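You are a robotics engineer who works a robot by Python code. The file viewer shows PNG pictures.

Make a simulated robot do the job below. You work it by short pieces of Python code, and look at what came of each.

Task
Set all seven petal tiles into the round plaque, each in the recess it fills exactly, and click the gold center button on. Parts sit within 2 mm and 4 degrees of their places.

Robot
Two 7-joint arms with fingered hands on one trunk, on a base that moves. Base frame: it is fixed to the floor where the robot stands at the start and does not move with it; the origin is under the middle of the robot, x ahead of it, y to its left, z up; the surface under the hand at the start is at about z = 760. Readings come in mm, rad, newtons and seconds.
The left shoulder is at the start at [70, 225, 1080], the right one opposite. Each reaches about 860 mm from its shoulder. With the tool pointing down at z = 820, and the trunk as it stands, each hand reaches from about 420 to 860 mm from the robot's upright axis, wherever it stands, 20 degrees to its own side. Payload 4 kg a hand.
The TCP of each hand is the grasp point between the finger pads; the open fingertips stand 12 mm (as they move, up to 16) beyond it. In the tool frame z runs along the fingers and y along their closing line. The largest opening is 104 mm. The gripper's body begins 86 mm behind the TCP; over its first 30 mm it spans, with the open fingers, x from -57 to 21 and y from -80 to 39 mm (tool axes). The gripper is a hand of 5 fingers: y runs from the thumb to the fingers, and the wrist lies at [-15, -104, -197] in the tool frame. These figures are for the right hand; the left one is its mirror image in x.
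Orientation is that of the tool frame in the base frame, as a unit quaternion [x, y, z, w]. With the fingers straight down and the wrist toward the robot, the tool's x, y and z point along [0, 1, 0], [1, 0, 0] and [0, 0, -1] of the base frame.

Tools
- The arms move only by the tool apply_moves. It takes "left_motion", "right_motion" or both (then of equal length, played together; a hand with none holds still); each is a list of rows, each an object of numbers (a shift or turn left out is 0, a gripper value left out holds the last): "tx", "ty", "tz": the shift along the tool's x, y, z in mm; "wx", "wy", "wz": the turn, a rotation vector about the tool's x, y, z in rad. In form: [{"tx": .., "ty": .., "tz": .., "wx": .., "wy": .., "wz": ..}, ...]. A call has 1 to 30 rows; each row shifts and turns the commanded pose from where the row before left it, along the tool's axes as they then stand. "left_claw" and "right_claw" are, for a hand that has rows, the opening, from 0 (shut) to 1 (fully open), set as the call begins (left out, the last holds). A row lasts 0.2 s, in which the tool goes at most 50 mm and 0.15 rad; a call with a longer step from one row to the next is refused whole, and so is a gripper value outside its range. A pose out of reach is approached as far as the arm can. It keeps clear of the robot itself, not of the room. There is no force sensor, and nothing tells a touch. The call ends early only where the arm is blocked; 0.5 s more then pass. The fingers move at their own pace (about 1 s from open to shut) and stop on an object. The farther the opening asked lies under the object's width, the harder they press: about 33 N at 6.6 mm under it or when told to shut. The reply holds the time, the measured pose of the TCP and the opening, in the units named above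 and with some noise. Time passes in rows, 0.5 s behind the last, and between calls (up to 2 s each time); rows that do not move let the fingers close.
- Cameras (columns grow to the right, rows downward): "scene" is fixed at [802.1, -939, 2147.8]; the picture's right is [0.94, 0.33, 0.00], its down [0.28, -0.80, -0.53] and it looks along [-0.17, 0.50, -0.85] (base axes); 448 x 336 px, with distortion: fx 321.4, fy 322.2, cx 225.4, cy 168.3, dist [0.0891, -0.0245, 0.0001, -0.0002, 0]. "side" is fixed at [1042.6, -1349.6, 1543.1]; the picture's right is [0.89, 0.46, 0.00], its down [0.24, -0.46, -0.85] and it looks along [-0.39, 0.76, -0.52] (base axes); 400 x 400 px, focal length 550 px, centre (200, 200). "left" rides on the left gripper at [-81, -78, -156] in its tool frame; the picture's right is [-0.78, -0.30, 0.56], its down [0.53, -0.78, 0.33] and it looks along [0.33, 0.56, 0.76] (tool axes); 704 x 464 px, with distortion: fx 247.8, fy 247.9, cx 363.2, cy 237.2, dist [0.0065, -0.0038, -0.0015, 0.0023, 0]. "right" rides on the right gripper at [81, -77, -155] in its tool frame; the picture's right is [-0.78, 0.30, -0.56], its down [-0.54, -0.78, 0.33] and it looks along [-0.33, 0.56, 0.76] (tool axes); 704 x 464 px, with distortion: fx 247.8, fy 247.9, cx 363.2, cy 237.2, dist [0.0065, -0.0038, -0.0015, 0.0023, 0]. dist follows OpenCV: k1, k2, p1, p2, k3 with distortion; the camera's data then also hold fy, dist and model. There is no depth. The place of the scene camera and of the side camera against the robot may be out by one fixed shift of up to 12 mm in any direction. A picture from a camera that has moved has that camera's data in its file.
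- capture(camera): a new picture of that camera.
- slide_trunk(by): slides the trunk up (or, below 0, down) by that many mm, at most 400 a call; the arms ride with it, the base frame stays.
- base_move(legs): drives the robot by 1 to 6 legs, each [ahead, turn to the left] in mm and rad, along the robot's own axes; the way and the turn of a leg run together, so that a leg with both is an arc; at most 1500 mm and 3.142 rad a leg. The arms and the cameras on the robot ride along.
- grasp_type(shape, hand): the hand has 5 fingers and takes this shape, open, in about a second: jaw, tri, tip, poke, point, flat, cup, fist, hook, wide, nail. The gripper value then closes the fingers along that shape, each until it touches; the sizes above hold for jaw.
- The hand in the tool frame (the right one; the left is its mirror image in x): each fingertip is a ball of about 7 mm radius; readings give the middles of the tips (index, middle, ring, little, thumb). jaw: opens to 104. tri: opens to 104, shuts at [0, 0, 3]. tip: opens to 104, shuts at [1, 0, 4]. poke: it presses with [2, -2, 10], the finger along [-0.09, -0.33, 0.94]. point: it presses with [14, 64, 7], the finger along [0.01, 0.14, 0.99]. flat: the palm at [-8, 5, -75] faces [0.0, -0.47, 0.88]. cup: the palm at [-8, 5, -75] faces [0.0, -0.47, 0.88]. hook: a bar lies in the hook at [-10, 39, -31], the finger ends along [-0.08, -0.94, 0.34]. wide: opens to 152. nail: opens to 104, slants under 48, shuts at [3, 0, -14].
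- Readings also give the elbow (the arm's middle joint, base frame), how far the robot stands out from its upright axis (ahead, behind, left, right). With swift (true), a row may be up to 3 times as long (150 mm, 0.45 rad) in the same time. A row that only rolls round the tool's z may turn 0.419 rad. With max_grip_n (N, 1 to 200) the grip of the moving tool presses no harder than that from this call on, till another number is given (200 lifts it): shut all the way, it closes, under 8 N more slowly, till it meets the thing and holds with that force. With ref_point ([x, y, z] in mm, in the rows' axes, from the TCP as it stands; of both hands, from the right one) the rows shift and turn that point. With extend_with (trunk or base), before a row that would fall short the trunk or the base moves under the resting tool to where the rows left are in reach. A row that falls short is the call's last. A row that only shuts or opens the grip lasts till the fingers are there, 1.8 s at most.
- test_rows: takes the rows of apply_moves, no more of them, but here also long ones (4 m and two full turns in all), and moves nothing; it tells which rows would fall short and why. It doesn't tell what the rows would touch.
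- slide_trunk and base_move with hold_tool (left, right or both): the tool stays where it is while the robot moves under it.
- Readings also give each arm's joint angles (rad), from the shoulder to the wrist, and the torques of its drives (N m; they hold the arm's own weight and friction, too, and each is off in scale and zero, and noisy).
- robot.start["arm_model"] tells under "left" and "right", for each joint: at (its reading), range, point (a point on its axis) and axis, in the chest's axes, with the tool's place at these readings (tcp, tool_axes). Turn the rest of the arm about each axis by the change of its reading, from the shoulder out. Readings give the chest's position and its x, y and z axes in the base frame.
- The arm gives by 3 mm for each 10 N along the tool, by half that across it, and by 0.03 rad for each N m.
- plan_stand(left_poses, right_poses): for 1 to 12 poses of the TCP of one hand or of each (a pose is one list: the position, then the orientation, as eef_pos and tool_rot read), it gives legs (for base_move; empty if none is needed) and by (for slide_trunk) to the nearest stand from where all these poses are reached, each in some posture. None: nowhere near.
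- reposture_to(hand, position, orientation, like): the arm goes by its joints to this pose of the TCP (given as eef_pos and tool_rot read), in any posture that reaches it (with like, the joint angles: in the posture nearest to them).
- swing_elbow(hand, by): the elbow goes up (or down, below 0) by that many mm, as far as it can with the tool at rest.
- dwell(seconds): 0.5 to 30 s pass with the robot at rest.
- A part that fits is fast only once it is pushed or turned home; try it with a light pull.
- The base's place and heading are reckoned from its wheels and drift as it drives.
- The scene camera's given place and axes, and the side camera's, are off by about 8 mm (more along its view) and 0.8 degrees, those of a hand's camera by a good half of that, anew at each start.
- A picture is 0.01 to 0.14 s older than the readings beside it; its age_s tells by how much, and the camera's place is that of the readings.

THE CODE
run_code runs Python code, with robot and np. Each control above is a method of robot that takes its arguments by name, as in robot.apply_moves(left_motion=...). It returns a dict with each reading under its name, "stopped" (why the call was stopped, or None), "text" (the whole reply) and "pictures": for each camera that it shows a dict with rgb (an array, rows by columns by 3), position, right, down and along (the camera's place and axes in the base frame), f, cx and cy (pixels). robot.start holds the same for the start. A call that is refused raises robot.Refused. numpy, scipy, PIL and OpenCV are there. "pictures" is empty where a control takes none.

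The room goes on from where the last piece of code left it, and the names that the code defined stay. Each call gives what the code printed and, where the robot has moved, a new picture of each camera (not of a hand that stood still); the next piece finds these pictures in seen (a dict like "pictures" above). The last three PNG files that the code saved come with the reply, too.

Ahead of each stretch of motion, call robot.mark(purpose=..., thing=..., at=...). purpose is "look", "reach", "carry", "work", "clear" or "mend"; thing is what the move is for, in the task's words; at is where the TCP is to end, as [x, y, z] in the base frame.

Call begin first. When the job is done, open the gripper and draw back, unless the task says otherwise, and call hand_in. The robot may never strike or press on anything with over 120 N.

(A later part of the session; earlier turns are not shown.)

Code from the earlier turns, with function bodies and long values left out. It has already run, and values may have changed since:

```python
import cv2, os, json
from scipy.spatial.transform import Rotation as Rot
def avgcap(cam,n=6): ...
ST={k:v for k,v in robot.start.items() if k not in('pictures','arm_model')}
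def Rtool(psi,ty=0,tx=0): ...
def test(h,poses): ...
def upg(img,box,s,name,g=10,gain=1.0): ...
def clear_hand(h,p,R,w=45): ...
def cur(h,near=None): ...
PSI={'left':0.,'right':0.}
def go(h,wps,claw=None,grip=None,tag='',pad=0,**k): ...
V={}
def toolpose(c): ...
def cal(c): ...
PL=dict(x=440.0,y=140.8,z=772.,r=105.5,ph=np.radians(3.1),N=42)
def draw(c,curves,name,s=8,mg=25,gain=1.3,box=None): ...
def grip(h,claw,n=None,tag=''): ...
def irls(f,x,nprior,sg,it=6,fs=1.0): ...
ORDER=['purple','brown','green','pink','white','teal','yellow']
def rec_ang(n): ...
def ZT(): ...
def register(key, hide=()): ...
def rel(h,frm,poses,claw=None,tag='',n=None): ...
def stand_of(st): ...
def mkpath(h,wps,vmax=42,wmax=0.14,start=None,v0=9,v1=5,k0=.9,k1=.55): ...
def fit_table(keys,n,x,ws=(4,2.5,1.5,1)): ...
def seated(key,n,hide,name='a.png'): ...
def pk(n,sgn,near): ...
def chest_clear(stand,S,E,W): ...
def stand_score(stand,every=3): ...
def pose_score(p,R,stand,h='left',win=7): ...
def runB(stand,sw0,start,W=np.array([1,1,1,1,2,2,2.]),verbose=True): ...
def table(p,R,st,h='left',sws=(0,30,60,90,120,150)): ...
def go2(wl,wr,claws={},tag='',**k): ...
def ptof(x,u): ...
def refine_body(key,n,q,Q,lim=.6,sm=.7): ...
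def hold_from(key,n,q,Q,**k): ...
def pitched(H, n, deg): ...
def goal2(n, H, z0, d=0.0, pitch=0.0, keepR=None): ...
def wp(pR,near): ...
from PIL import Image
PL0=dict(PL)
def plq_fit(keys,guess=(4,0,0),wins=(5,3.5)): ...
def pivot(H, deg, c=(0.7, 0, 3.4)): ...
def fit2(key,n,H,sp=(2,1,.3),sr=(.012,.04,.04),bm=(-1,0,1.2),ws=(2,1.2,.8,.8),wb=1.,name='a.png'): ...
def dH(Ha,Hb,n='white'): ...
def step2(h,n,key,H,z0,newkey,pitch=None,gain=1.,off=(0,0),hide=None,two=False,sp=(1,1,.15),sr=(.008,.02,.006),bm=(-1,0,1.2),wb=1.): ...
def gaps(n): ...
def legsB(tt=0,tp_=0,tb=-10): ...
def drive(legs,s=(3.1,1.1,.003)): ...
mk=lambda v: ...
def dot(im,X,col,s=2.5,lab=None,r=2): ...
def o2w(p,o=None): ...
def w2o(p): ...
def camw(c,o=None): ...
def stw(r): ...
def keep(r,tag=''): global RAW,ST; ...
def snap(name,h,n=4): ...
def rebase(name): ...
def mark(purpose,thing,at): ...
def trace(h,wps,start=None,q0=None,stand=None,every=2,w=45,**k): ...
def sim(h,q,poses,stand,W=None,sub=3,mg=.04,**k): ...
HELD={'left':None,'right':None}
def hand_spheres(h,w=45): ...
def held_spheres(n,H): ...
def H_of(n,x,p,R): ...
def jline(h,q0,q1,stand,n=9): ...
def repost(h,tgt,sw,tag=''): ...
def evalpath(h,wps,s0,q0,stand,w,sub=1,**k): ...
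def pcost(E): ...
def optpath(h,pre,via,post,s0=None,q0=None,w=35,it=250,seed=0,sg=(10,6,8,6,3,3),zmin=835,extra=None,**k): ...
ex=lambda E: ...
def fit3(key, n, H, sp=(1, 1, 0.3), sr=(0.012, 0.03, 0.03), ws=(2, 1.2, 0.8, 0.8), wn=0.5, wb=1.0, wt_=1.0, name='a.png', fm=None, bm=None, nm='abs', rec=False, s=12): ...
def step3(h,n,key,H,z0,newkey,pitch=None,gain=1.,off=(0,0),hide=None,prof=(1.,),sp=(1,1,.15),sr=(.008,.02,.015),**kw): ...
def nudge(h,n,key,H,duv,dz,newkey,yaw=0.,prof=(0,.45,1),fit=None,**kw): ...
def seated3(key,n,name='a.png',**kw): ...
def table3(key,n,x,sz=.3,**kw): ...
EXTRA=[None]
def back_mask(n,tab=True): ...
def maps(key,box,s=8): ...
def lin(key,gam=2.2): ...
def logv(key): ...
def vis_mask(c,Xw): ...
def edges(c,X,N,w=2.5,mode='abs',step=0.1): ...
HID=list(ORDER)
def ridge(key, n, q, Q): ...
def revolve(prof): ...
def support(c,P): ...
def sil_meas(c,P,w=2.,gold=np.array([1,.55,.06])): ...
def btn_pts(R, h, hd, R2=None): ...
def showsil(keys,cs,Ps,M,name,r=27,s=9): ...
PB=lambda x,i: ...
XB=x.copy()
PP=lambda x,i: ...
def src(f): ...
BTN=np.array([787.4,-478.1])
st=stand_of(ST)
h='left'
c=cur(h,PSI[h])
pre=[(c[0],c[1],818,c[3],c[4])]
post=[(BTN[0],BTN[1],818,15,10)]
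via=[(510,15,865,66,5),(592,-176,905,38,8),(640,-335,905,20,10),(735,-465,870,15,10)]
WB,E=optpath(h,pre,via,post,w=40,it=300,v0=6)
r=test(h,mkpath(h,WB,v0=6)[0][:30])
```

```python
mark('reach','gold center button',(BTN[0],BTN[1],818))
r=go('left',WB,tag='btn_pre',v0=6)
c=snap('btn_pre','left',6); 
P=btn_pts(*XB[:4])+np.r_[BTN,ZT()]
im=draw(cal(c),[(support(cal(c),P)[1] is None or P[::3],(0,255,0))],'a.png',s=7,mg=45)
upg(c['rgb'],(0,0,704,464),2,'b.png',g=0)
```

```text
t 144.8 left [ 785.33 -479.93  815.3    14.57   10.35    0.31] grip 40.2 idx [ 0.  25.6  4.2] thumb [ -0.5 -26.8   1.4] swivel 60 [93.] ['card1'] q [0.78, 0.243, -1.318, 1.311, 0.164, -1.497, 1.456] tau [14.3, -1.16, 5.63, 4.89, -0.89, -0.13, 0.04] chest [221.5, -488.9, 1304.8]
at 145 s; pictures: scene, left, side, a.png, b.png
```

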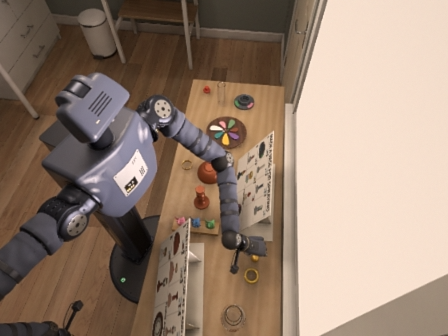

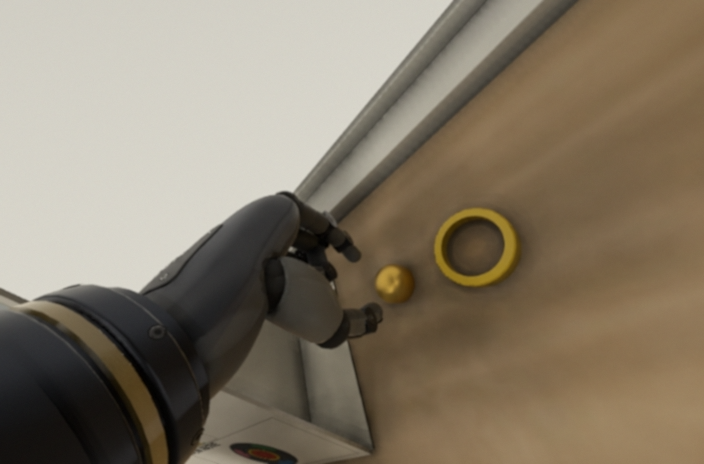

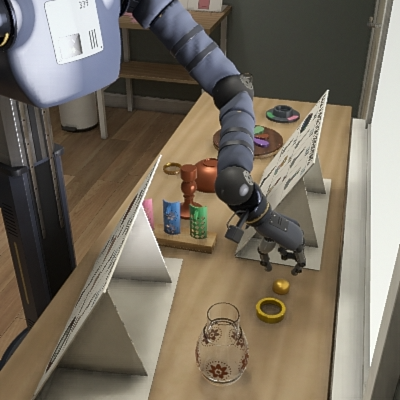

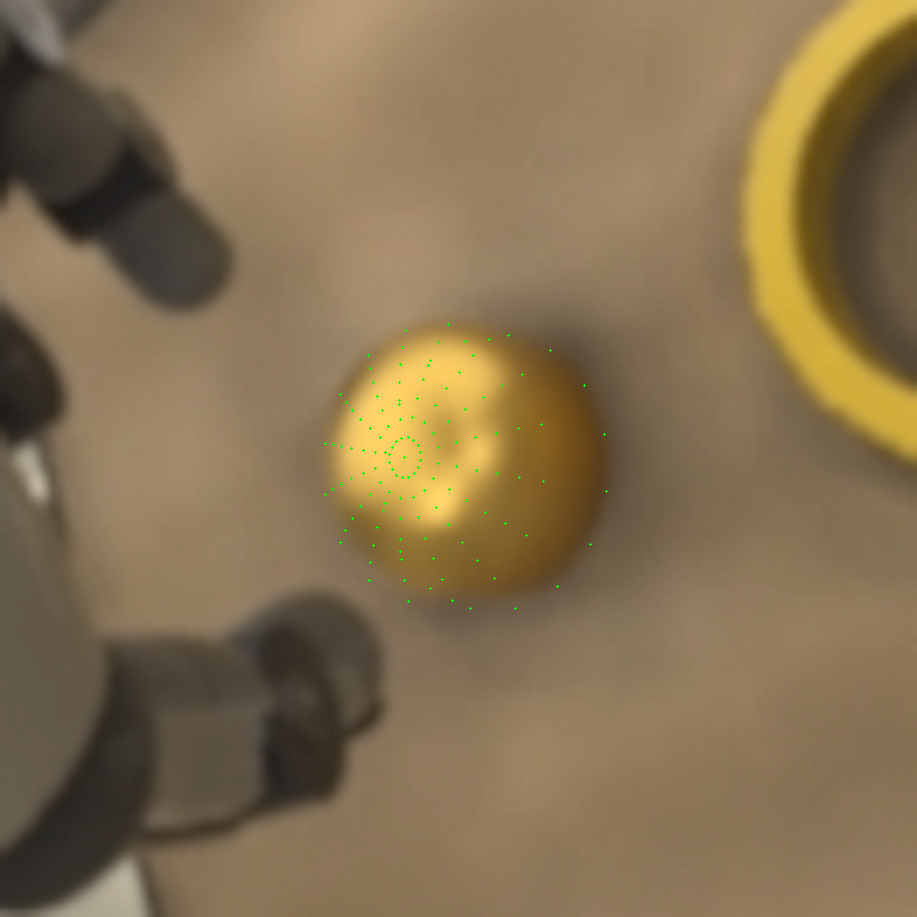

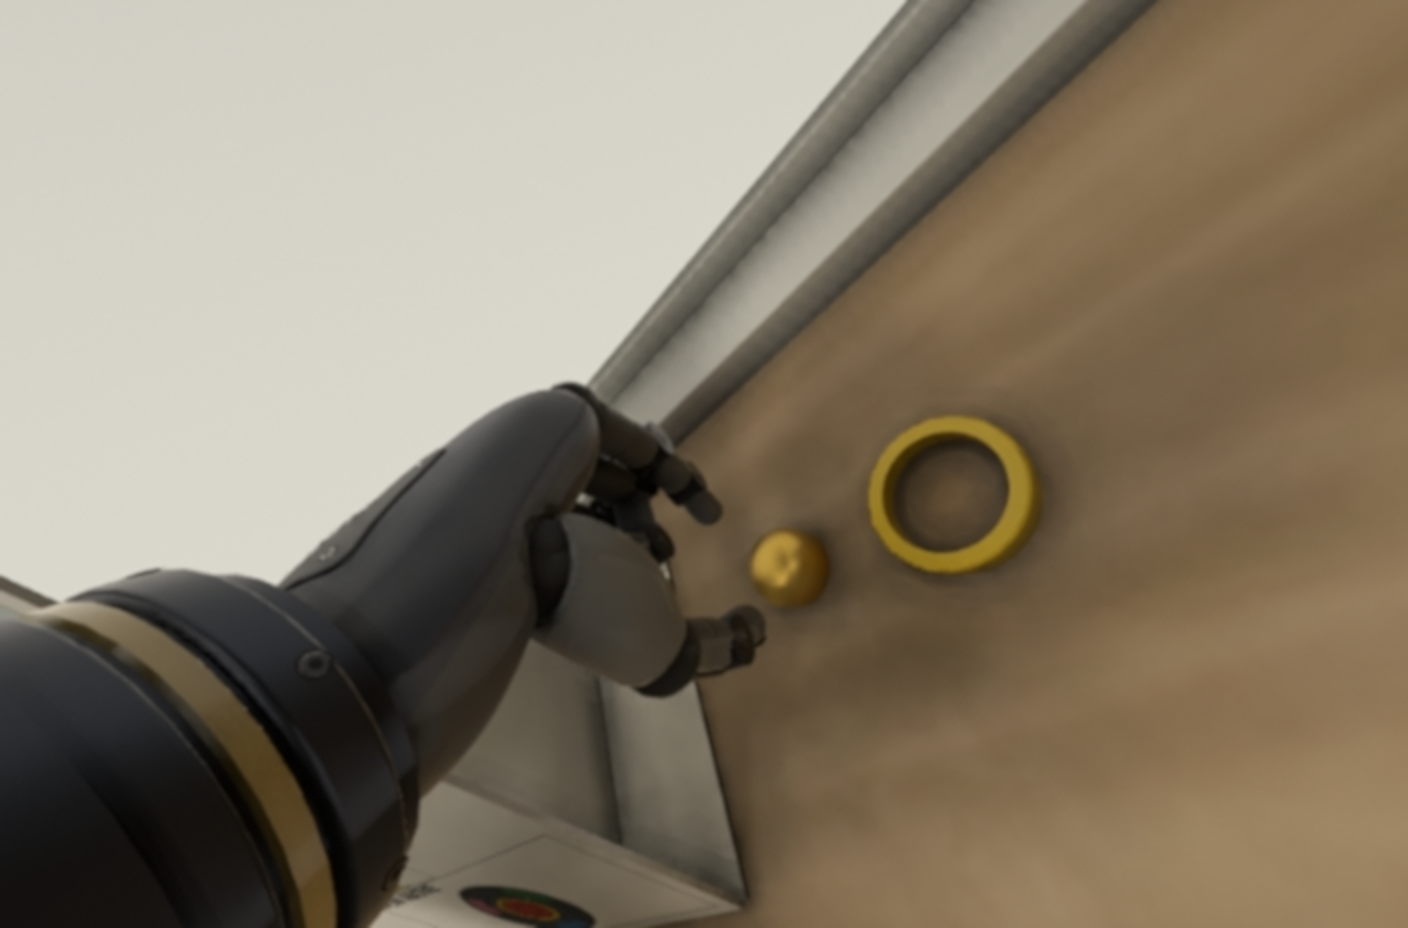

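```python
c=snap('btn_pre','left',10); cc=cal(c)
def chroma(im): 
    L=(np.clip(im,1,None)/255)**2.2; return L[...,2]/L[...,0]
box=(365,255,425,315); I=chroma(c['rgbf'])[box[1]:box[3],box[0]:box[2]]
Image.fromarray(cv2.resize(np.clip(I/.6*255,0,255).astype(np.uint8),None,fx=12,fy=12,interpolation=cv2.INTER_CUBIC)).save('a.png')
print(toolpose(c)[0].round(2),ZT(),XB)
def fitbtn(cc,x0,free,shape=None,z=None,w=(2.5,1.5,1.),mask=None):
    x=np.array(x0,float)  # x,y,z,R,h,hd
    mk=lambda x:btn_pts(x[3],x[4],x[5])+x[:3]
    for ww in w:
        m=sil_meas(cc,mk(x),ww); wt=m[1]*(1 if mask is None else mask(m[2])); x00=np.array(x0,float); sg=np.array(free,float)
        x,rr,s_=irls(lambda x:np.r_[(support(cc,mk(x))[0]-m[0])*wt/.3,(x-x00)/sg],x,6,np.minimum(sg,1))
    print(x.round(2),s_.round(2),'rms',np.sqrt(np.mean(rr[:-6]**2)).round(2)); return x,mk(x),m
x,P,m=fitbtn(cc,[*BTN,ZT(),18.2,13.7,5],[5,5,.3,2,2,2])
showsil(['btn_pre'],[cc],[P],[m],'b.png',r=28,s=14)
sc=avgcap('scene',8); upg(sc['rgb'],(200,110,255,158),16,'c.png',g=0,gain=1.2)
```

```text
[ 785.47 -479.8   814.36] 759.9904196001324 [  18.52    13.712    5.      18.013  787.638 -477.46   787.671 -478.109  787.201 -478.201]
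[ 787.81 -479.92  759.99   17.63   15.29    5.  ] [0.11 0.26 0.3  0.12 0.4  2.  ] rms 1.33
at 145 s; pictures: a.png, b.png, c.png
```

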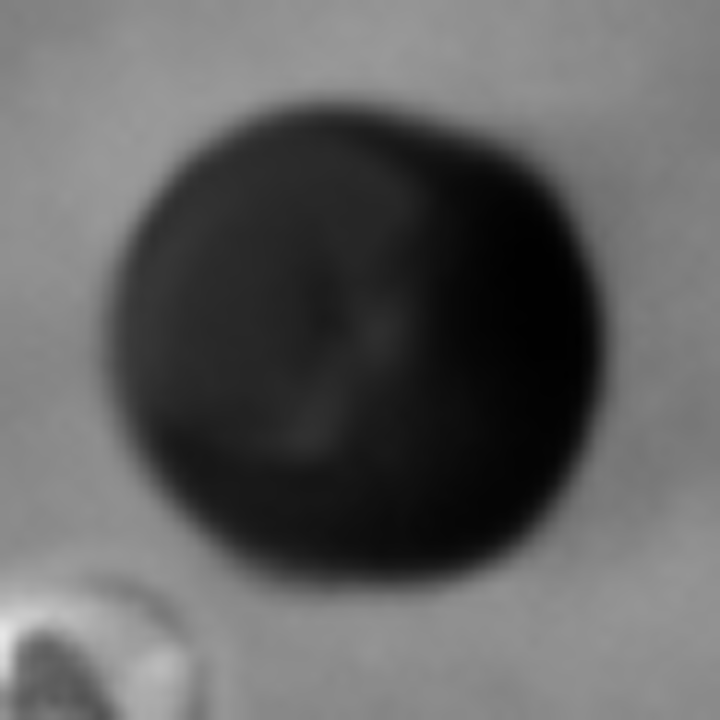

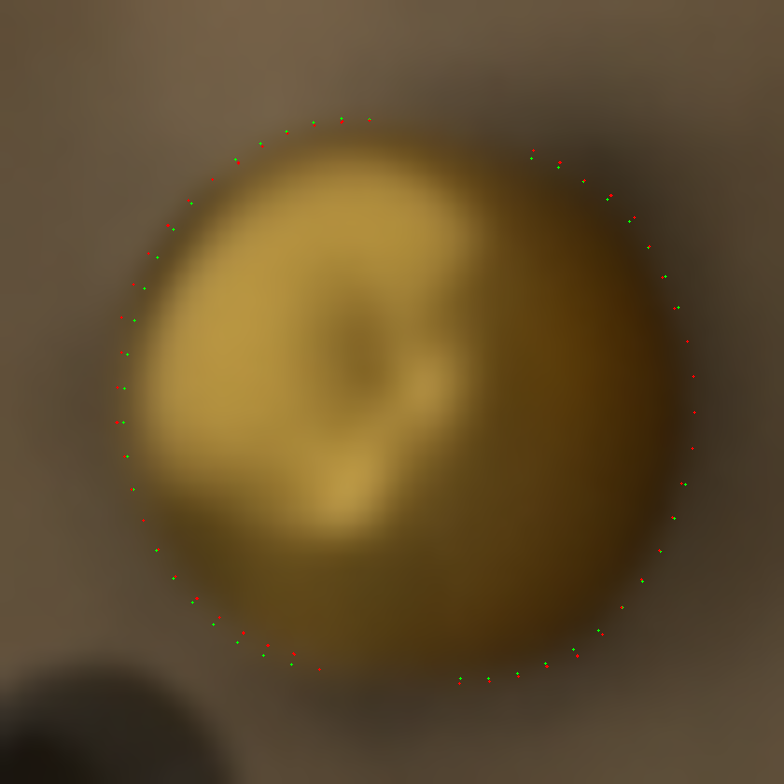

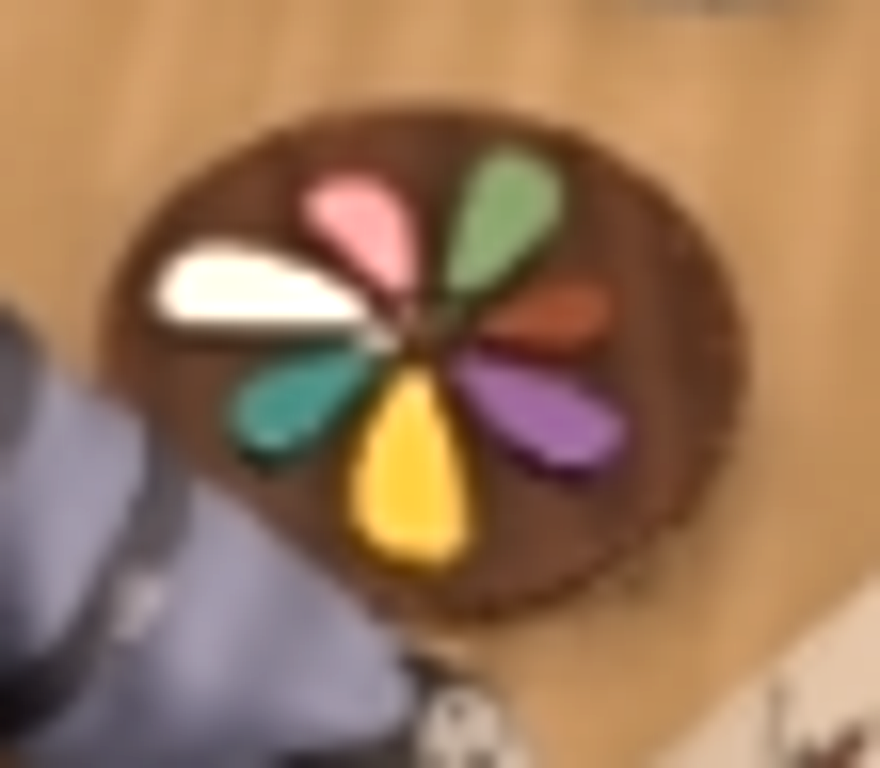

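```python
BTN=np.array([787.6,-479.3]); Rg=Rtool(15,10,-1.5); pg=np.r_[BTN,772.8]-Rg@np.array([-.2,-.4,2.9]); print(pg)
mark('reach','gold center button',pg)
p0,R0_=toolpose(V['btn_pre']); 
sl=Rot.from_matrix(R0_.T@Rg).as_rotvec()
poses=[(np.r_[p0[:2]+(pg-p0)[:2]*a,p0[2]+(pg-p0)[2]*b],R0_@Rot.from_rotvec(sl*a).as_matrix()) for a,b in ((.5,.15),(1,.45),(1,.73),(1,.91),(1,1))]
r=rel('left',(p0,R0_),poses,claw=0.52,tag='btn_at')
c=snap('btn_at','left',8); cc=cal(c); print(wp(toolpose(c),15).round(2))
x,P,m=fitbtn(cc,[*BTN,ZT(),17.8,14.5,5],[5,5,.3,.3,.7,1],mask=lambda U:(U[:,0]>365)*1.)
showsil(['btn_at'],[cc],[P],[m],'b.png',r=45,s=10)
tp,tR=toolpose(c); print('in tool',(tR.T@(x[:3]+(0,0,12.8)-tp)).round(2))
```

```text
[ 787.993 -479.514  775.7  ]
t 146.3 left [ 787.63 -479.53  777.4    15.47    9.95   -1.52] grip 53.1 idx [-0.1 33.6  3.9] thumb [  0.  -34.9   1.9] swivel 62 [81.] ['card1'] q [0.756, 0.201, -1.367, 1.183, 0.113, -1.4, 1.524] tau [13.95, -1.8, 5.25, 4.04, -0.84, -0.14, 0.08] chest [221.4, -488.6, 1304.7]
[ 787.31 -478.91  777.01   15.4    10.     -1.5 ]
[ 787.58 -478.82  759.98   17.73   14.3     5.  ] [0.13 0.29 0.3  0.12 0.68 1.  ] rms 0.73
in tool [-0.72  0.17  4.17]
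at 146 s; pictures: scene, left, side, b.png
```

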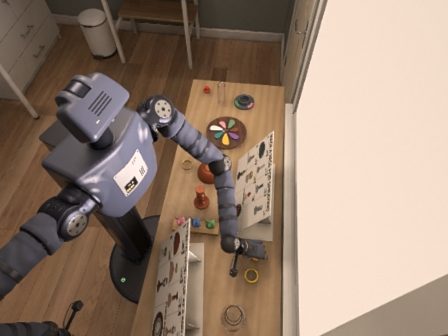

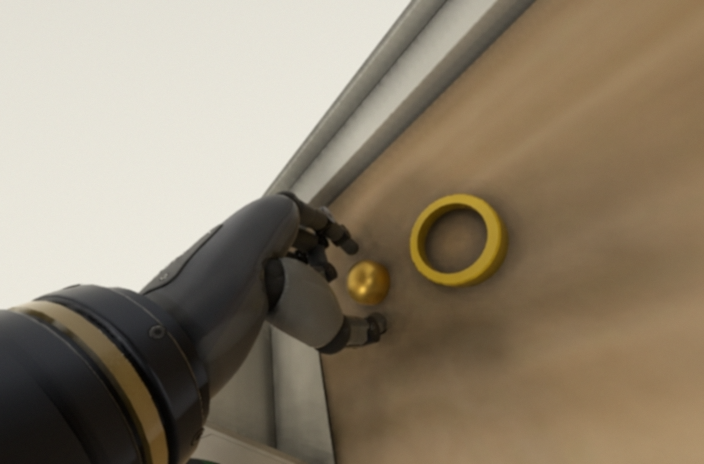

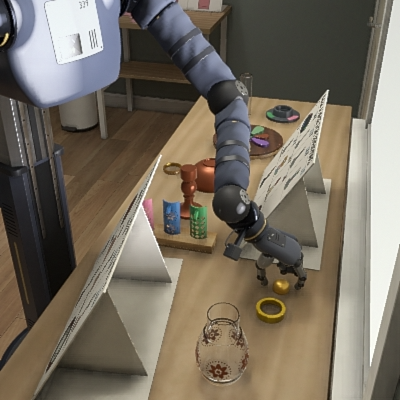

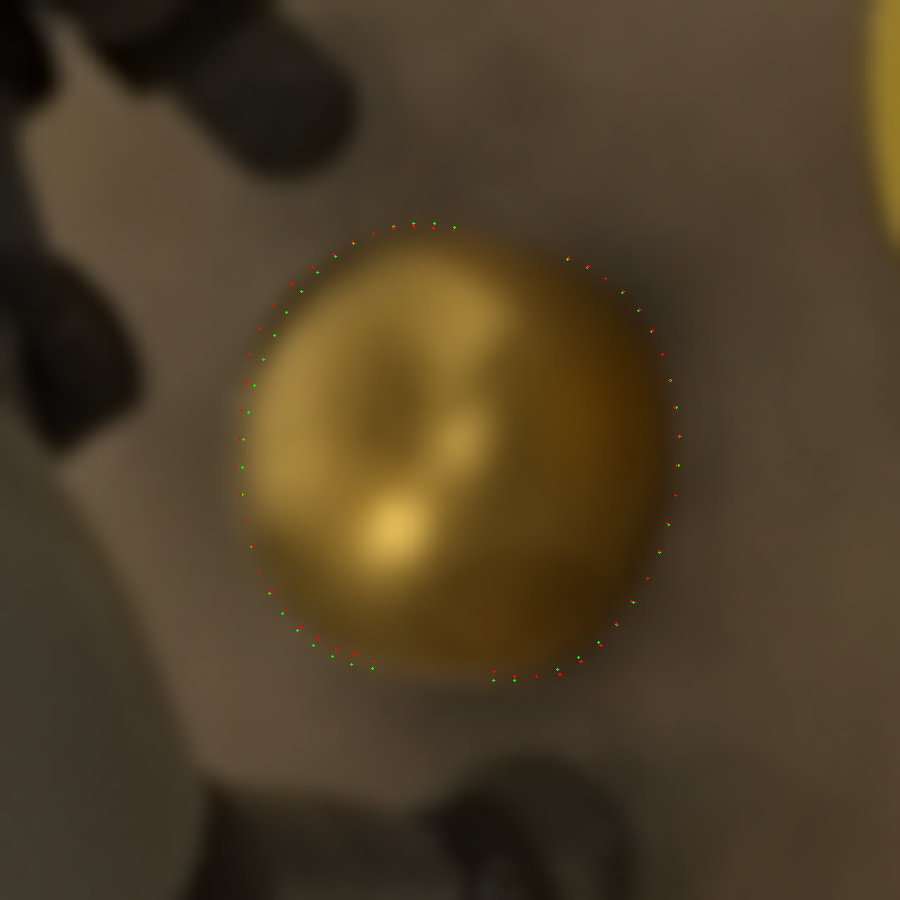

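```python
tp,tR=toolpose(V['btn_at']); XBT=x.copy()
r=rel('left',(tp,tR),[(tp+tR@np.array([-.3,.3,0])+(0,0,-1.6),tR)],tag='btn_at2')
c=snap('btn_at2','left',6); cc=cal(c); print(wp(toolpose(c),15).round(2))
x,P,m=fitbtn(cc,[*XBT],[5,5,.3,.3,.7,1],mask=lambda U:(U[:,0]>365)*1.)
tp,tR=toolpose(c); print('in tool',(tR.T@(x[:3]+(0,0,12.8)-tp)).round(2))
r=grip('left',0,10,tag='btn_closed')
c=snap('btn_closed','left',8); cc=cal(c); print(wp(toolpose(c),15).round(2))
upg(c['rgb'],(320,230,410,330),10,'a.png',g=0,gain=1.8)
```

```text
t 146.9 left [ 789.13 -478.13  773.9    15.47    9.95   -1.52] grip 53.1 idx [-0.1 33.6  3.9] thumb [  0.  -34.9   1.9] swivel 62 [79.] ['card1'] q [0.754, 0.197, -1.367, 1.173, 0.112, -1.395, 1.524] tau [13.58, -2.39, 5.15, 3.9, -0.85, -0.12, 0.02] chest [221.5, -488.6, 1304.7]
[ 788.24 -478.26  774.7    15.52   10.14   -1.56]
[ 788.27 -478.73  759.95   17.47   14.29    5.  ] [0.14 0.3  0.3  0.13 0.7  1.  ] rms 1.23
in tool [-0.79 -0.15  1.84]
t 148.4 left [ 789.23 -478.53  774.1    15.47    9.95   -1.52] grip 31.8 idx [ 0.2 20.8  3.4] thumb [ -0.3 -23.7   3.1] swivel 62 [79.] ['card1'] q [0.754, 0.197, -1.367, 1.173, 0.112, -1.393, 1.524] tau [14.12, -2.93, 5.25, 3.93, -0.74, -0.11, 0.02] chest [221.5, -488.7, 1304.7]
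[ 788.31 -478.65  774.88   15.51   10.12   -1.56]
at 148 s; pictures: scene, left, side, a.png
```

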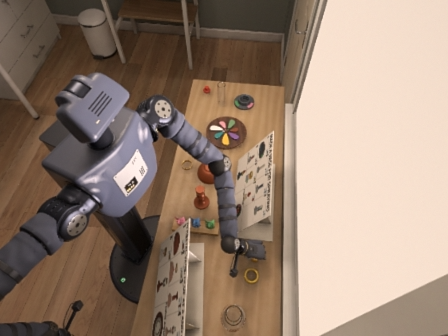

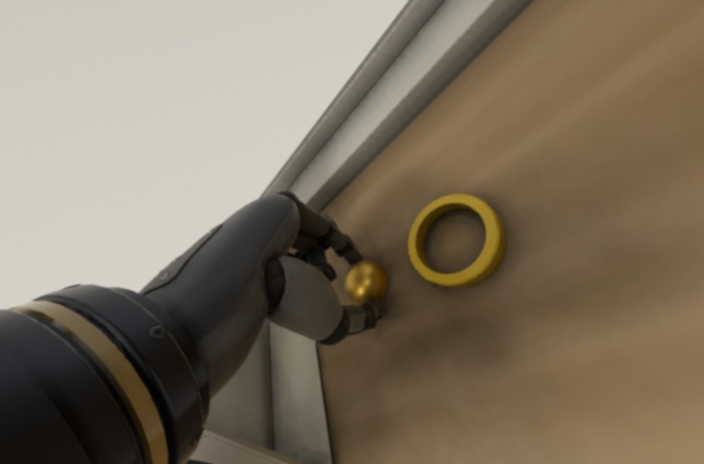

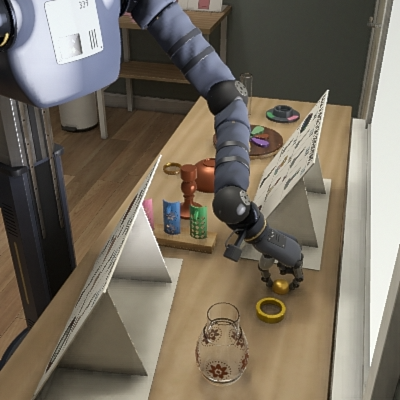

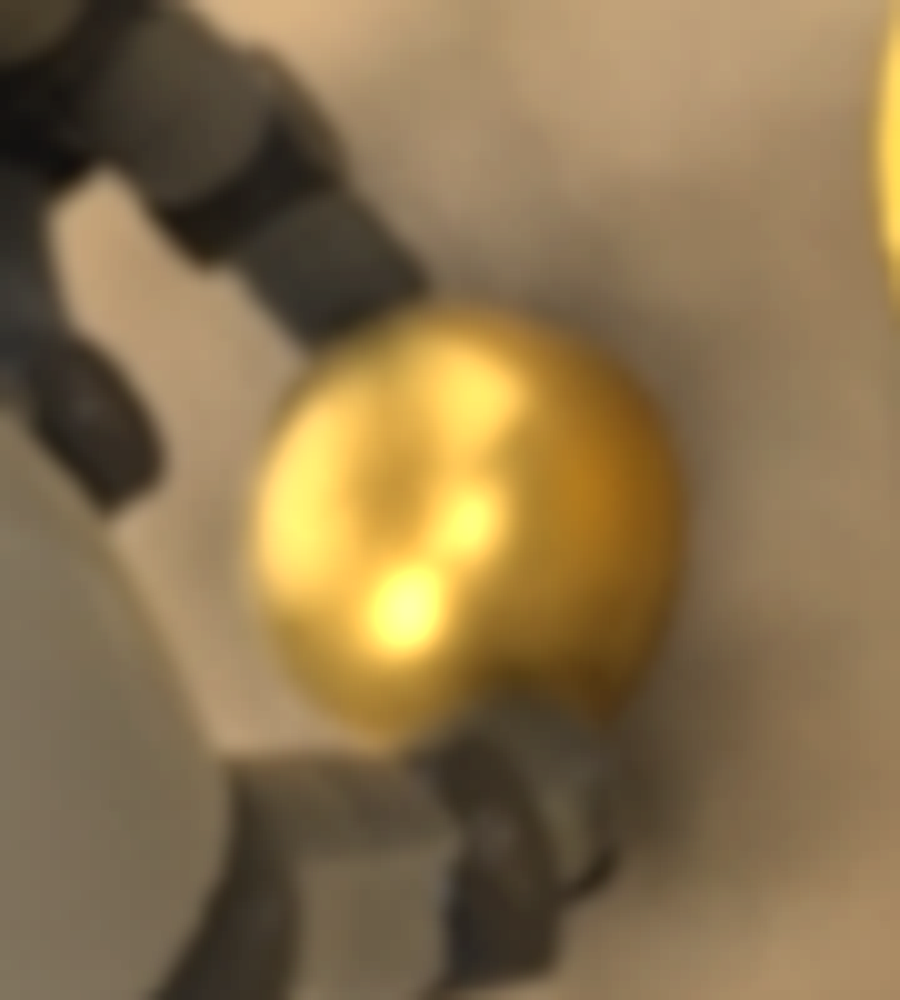

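```python
c=V['btn_closed']; cc=cal(c); tp,tR=toolpose(c)
thm=lambda U:1.*~(((U[:,1]>295)&(U[:,0]<384))|((U[:,1]<268)&(U[:,0]<365)&(U[:,0]>349)))
x,P,m=fitbtn(cc,[788.3,-479,ZT(),17.6,14.3,5],[5,5,.05,.2,.5,1],mask=thm); XBC=x.copy()
showsil(['btn_closed'],[cc],[P],[m],'b.png',r=35,s=12)
HB=(tR.T@(x[:3]-tp),tR.T.copy()); print('base in tool',HB[0].round(2))
HELD['left']=np.array([[0,0,8,22.]])
Rp=Rtool(79,10,-1.5); ph_=np.r_[PL['x'],PL['y'],812]-Rp@HB[0]; print(ph_)
c0=cur('left',PSI['left']); pre=[(c0[0],c0[1],800,15.5,10,-1.5)]; post=[(*ph_,79,10,-1.5)]
via=[(730,-495,875,8,12,3),(630,-332,920,18,8,4),(582,-170,895,42,9,2),(510,10,862,68,10,0)]
WB,E=optpath('left',pre,via,post,w=36,it=350,v0=6,extra=lambda E:(np.clip(np.abs(E['out'][:,4:]-(10,-1.5))-8,0,None)**2).sum()*.05)
s1,q1=trace('left',WB,every=2,w=36,v0=6)
r=test('left',mkpath('left',WB,v0=6)[0][:30]); print(r['text'][:600])
```

```text
[ 787.51 -478.56  759.99   17.68   14.88    5.  ] [0.11 0.19 0.05 0.15 0.31 1.  ] rms 0.91
base in tool [-2.32 -1.15 14.69]
[447.124 136.691 826.89 ]
cost 60 -> 55 rows 24 {'dh': 29, 'ca': 49, 'ch': 63, 'mg': 26} dq 0.18 [[720.0, -507.0, 871.0, 15.0, 9.0, 1.0], [629.0, -353.0, 920.0, 19.0, 2.0, 1.0], [573.0, -165.0, 902.0, 47.0, 11.0, 0.0], [504.0, 15.0, 869.0, 66.0, 10.0, -1.0]]
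0 [ 789. -479.  784.   15.   10.   -2.] (29, 'yring') arm 82 card1 chest 64 sw 62 [ 0.76  0.21 -1.36  1.2   0.12 -1.42  1.52]
2 [ 765. -491.  839.   15.   10.   -0.] (43, 'card1') arm 81 card2 chest 73 sw 60 [ 0.79  0.25 -1.33  1.43  0.17 -1.61  1.5 ]
4 [ 700. -498.  885.   15.    8.    1.] (48, 'card2') arm 50 card2 chest 79 sw 56 [ 0.76  0.3  -1.33  1.74  0.18 -1.83  1.57]
6 [ 660. -430.  910.   17.    4.    1.] (41, 'card1') arm 61 card2 chest 107 sw 60 [ 0.69  0.55 -1.3   2.08  0.19 -1.88  1.65]
8 [ 629. -353.  920.   19.    2.    1.] (56, 'stenc') arm 112 card2 chest 85 sw 68 [ 0.61  0.83 -1.28  2.31  0.19 -1.81  1.73]
10 [ 603. -273.  915.   29.    6.    1.] (63, 'card1') arm 153 card2 chest 74 sw 76 [ 0.54  1.02 -1.27  2.38  0.21 -1.82  1.86]
12 [ 582. -193.  906.   43.   10.    0.] (63, 'card1') arm 176 candle chest 98 sw 88 [ 0.48  1.19 -1.25  2.36  0.31 -1.82  2.02]
14 [ 555. -114.  895.   53.   11.   -0.] (56, 'bowl') arm 176 candle chest 137 sw 108 [ 0.4   1.41 -1.27  2.33  0.36 -1.63  2.18]
16 [525. -37. 881.  61.  10.  -1.] (58, 'bowl') arm 195 candle chest 190 sw 128 [ 0.33  1.6  -1.33  2.24  0.36 -1.38  2.32]
18 [494.  39. 863.  69.  10.  -1.] (94, 'bowl') arm 190 card1 chest 218 sw 144 [ 0.26  1.69 -1.41  2.09  0.36 -1.15  2.44]
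20 [463. 105. 840.  76.  10.  -1.] (97, 'card1') arm 181 bowl chest 218 sw 156 [ 0.21  1.7  -1.47  1.9   0.39 -0.96  2.53]
22 [450. 131. 829.  78.  10.  -1.] (100, 'card1') arm 180 bowl chest 218 sw 160 [ 0.19  1.69 -1.5   1.81  0.4  -0.89  2.56]
23 [447. 137. 827.  79.  10.  -2.] (102, 'card1') arm 180 bowl chest 218 sw 160 [ 0.19  1.68 -1.51  1.79  0.41 -0.87  2.56]
every row is in reach
left fingertips at the last pose, as now bent (base frame): [[434.0, 149.0, 822.0], [429.0, 123.0, 876.0], [414.0, 123.0, 887.0], [404.0, 123.0, 895.0], [425.0, 105.0, 822.0]]
at 148 s; pictures: scene, side, b.png
```

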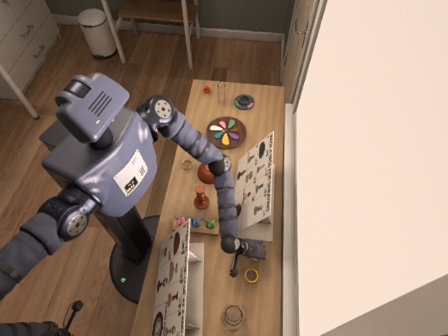

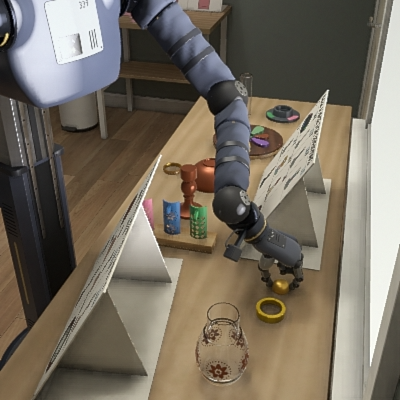

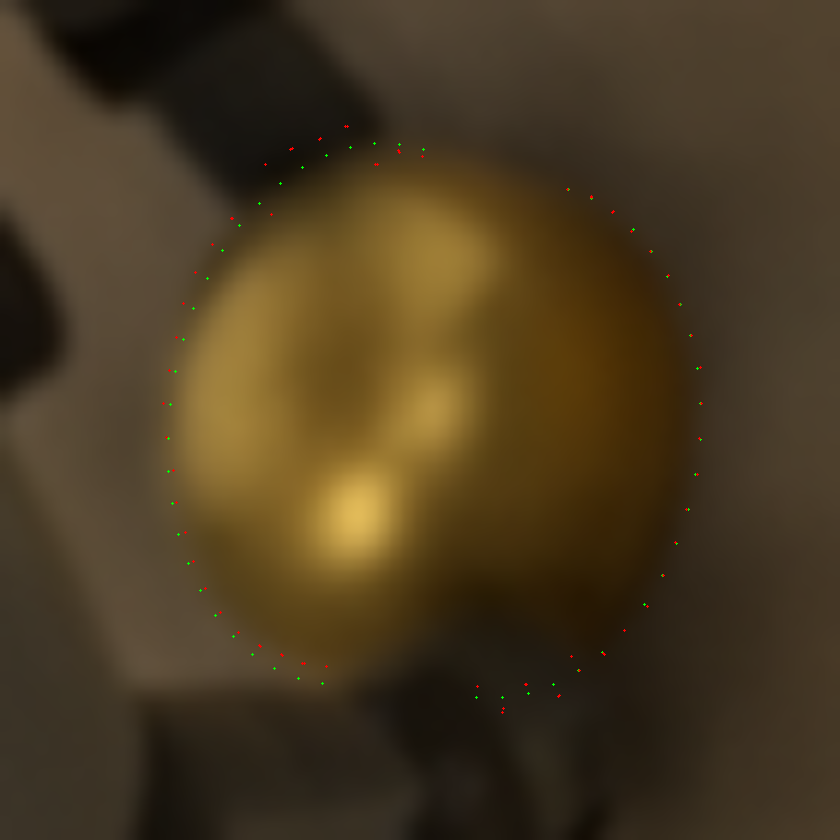

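```python
mark('carry','gold center button',ph_)
r=go('left',WB,tag='btn_hov',v0=6)
c=snap('btn_hov','left',10)
upg(c['rgb'],(300,200,470,370),6,'a.png',g=0,gain=1.4)
```

```text
t 153.6 left [448.33 137.67 824.6   78.73  10.18  -1.54] grip 30.5 idx [ 0.2 20.8  3.4] thumb [ -0.3 -23.7   3.1] swivel 161 [178.] ['bowl'] q [0.005, 1.677, -1.335, 1.778, 0.408, -0.857, 2.576] tau [1.43, 15.88, 2.62, 0.13, -0.17, -0.87, 0.02] chest [221.4, -488.2, 1305.5]
at 154 s; pictures: scene, left, side, a.png
```

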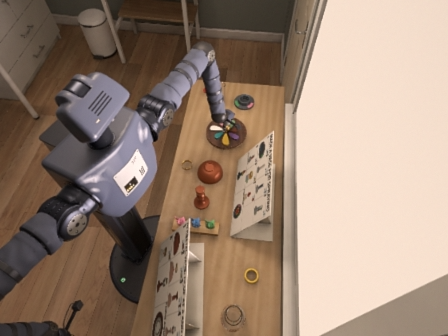

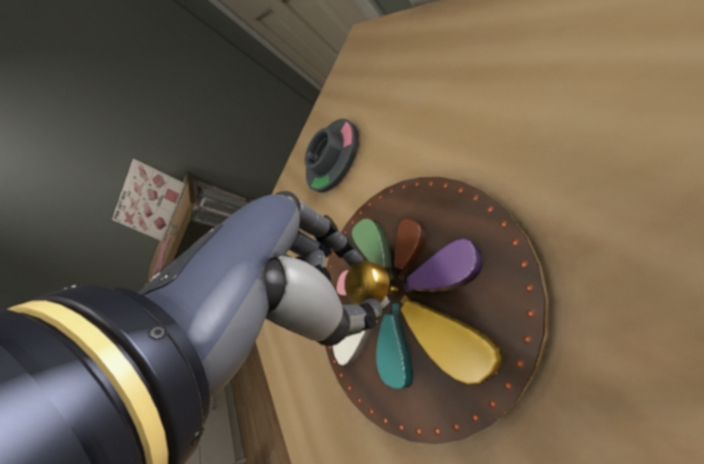

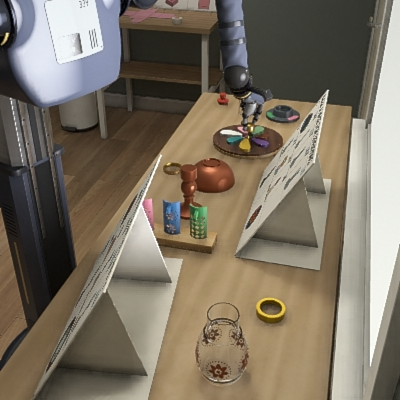

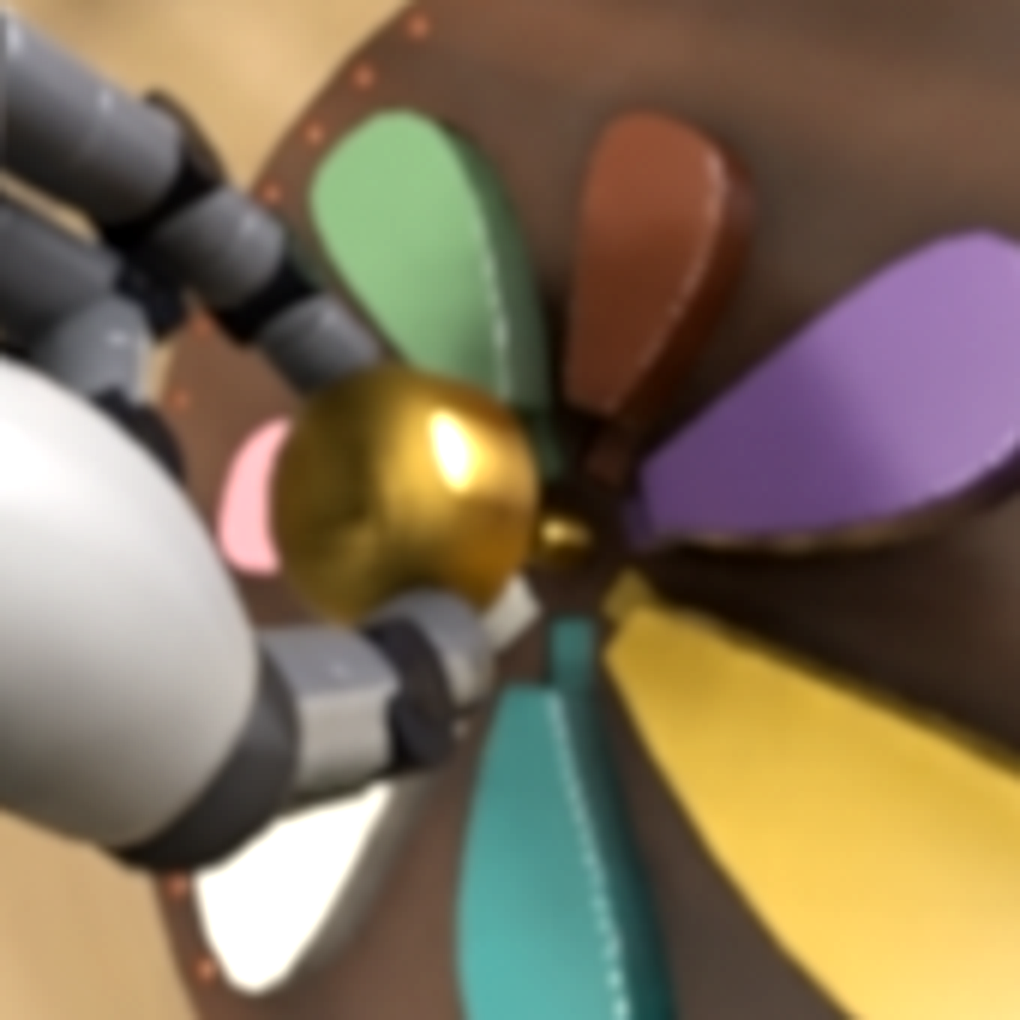

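```python
print(PL0)
xx=plq_fit(['btn_hov'],guess=(PL['x']-PL0['x'],PL['y']-PL0['y'],PL['ph']-PL0['ph']))
print('PL-PL0',PL['x']-PL0['x'],PL['y']-PL0['y'],np.degrees(PL['ph']-PL0['ph']))
register('btn_hov',HID)
EXTRA[0]=None
ims=[]
for n in ('purple','brown','yellow','teal'):
    seated3('btn_hov',n,name=n+'.png')
```

```text
{'x': np.float64(433.0288340031087), 'y': np.float64(134.78287704382072), 'z': np.float64(777.6905302719094), 'r': np.float64(104.9974185269935), 'ph': np.float64(0.05570550551440486), 'N': 42, 'zt': np.float64(760.4469690342778)}
['btn_hov'] [34] [13.38  0.53] 0.82 rms px 0.1
PL-PL0 13.681223013792078 1.213272510528924 0.7975219763983954
btn_hov 34 studs rms 0.13 [ 0.069  0.757  0.283 -0.001 -0.001 -0.001]
  view shift [0.3  0.68 0.09] [-0.02 -0.03 -0.02]
btn_hov d [0.16 0.44 0.32] [-1.01  1.73  0.51] ± [0.14 0.32 0.63] [0.66 0.34 0.23] [(57, -0.0, 0.06), (45, -0.04, 0.17), (18, 0.38, 0.38)]
purple  err tab [-0.23 -0.27 -3.03] mid [-0.26  0.13 -4.01] end [-0.3   0.34 -4.6 ] roll/pitch/yaw [-1.63  1.16  0.51]
btn_hov d [ 0.1  -0.2  -0.64] [ 3.    1.23 -0.39] ± [0.15 0.33 0.44] [0.46 0.65 0.51] [(65, 0.06, 0.44), (51, 0.06, 0.11), (18, -0.03, 0.18)]
brown  err tab [ 0.04  0.66 -5.31] mid [ 0.05  0.42 -5.03] end [ 0.07  0.27 -4.77] roll/pitch/yaw [ 3.23 -0.28 -0.39]
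btn_hov d [-0.12  0.64  0.71] [-0.38  0.76 -0.32] ± [0.29 0.11 0.62] [0.25 0.76 0.2 ] [(57, 0.01, 0.07), (55, 0.02, 0.19), (18, 0.04, 0.22)]
yellow  err tab [-0.63  0.22 -3.84] mid [-0.62 -0.09 -3.7 ] end [-0.6  -0.25 -3.65] roll/pitch/yaw [-0.83 -0.18 -0.32]
btn_hov d [ 0.32 -0.28  0.86] [ 0.43  1.95 -0.81] ± [0.28 0.14 0.35] [0.62 0.37 0.49] [(65, 0.03, 0.09), (49, 0.02, 0.18), (18, 0.05, 0.11)]
teal  err tab [ 0.17  0.71 -4.14] mid [ 0.19  0.12 -3.58] end [ 0.23 -0.2  -3.33] roll/pitch/yaw [-1.81 -0.83 -0.81]
at 154 s; pictures: brown.png, yellow.png, teal.png
```

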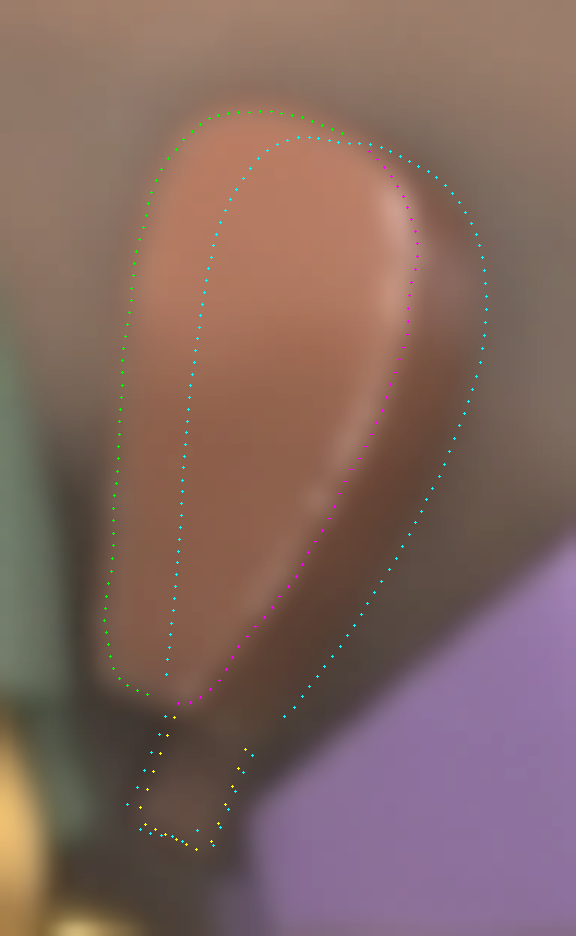

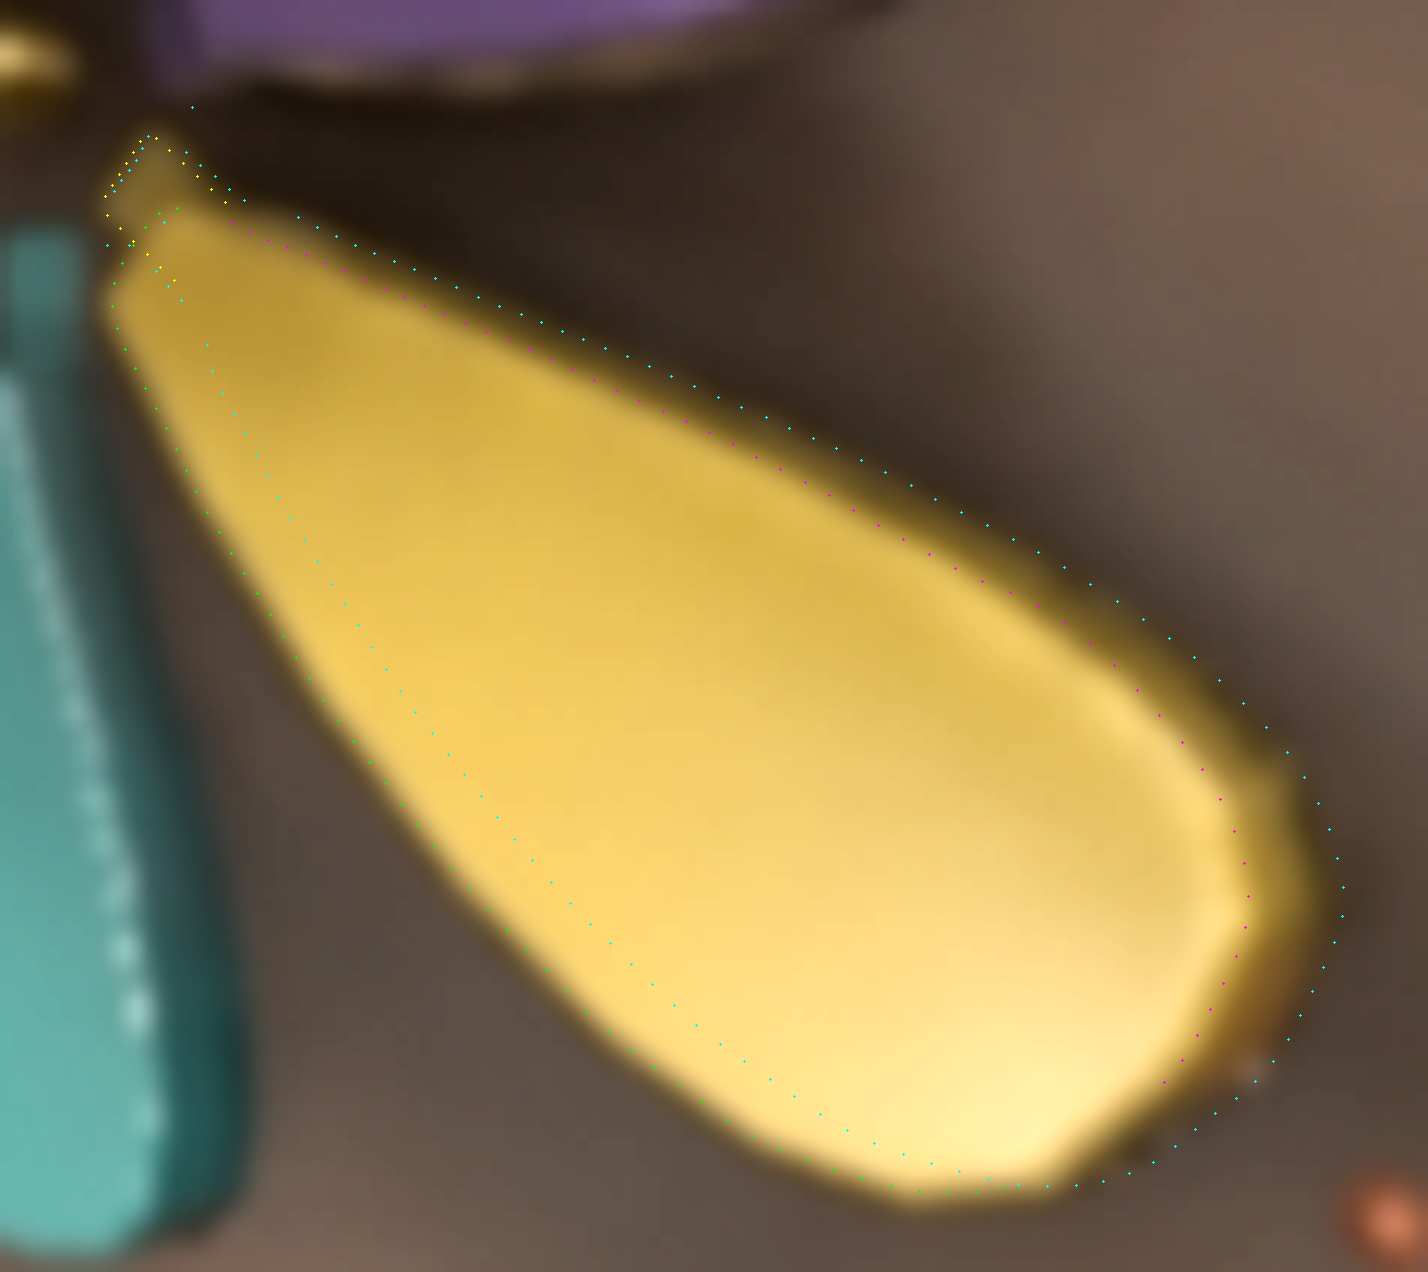

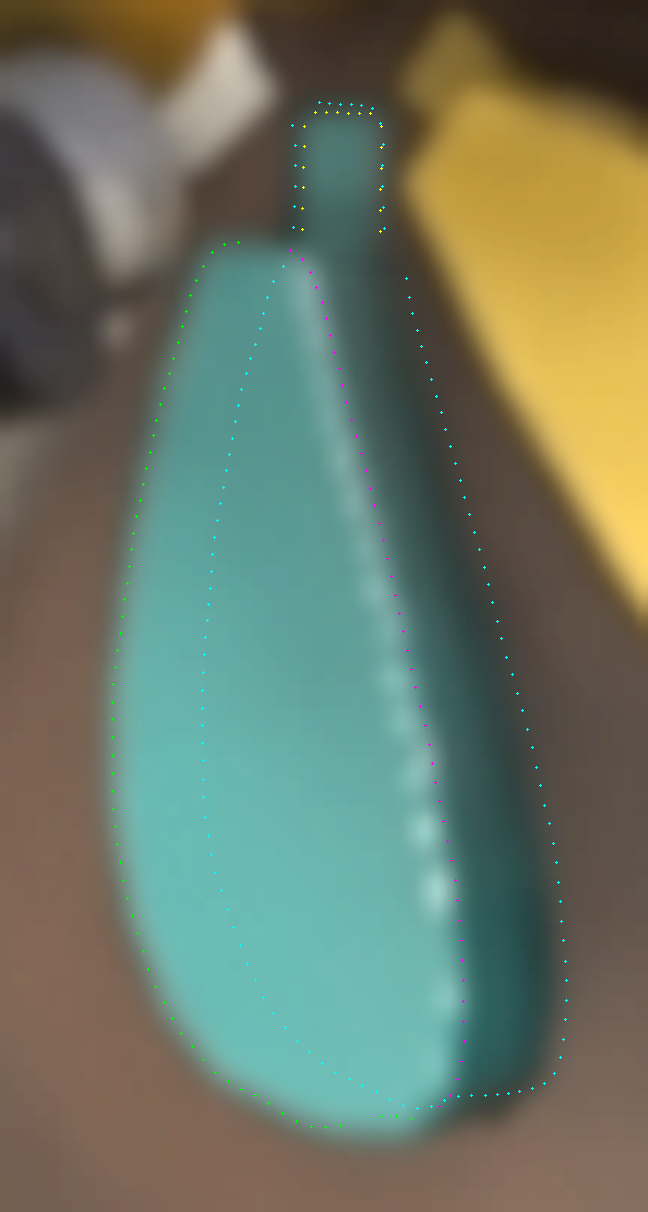

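View /tmp/purple.png

```text
The path /tmp/purple.png does not exist. Please provide a valid path.
```

```python
Image.open('purple.png').save('c.png')
c=V['btn_hov']; cc=cal(c); tp,tR=c['tp']
def btn_world(tp,tR,H=None,shape=None):
    H=H or HB; s=XBC[3:] if shape is None else shape
    return (btn_pts(*s)@H[1].T+H[0])@tR.T+tp
P=btn_world(tp,tR); m=sil_meas(cc,P,2.)
showsil(['btn_hov'],[cc],[P],[m],'b.png',r=35,s=12)
a=upg(V['btn_closed']['rgb'],(335,250,405,320),10,None,g=10,gain=2.2); b=upg(c['rgb'],(335,250,405,320),10,None,g=10,gain=1.4)
Image.fromarray(np.hstack([a,b])).save('a.png')
print('base',(tp+tR@HB[0]).round(2),'axis',(tR@HB[1][:,2]).round(3))
```

```text
base [448.48 137.28 810.18] axis [-0.     0.001  1.   ]
at 154 s; pictures: c.png, b.png, a.png
```

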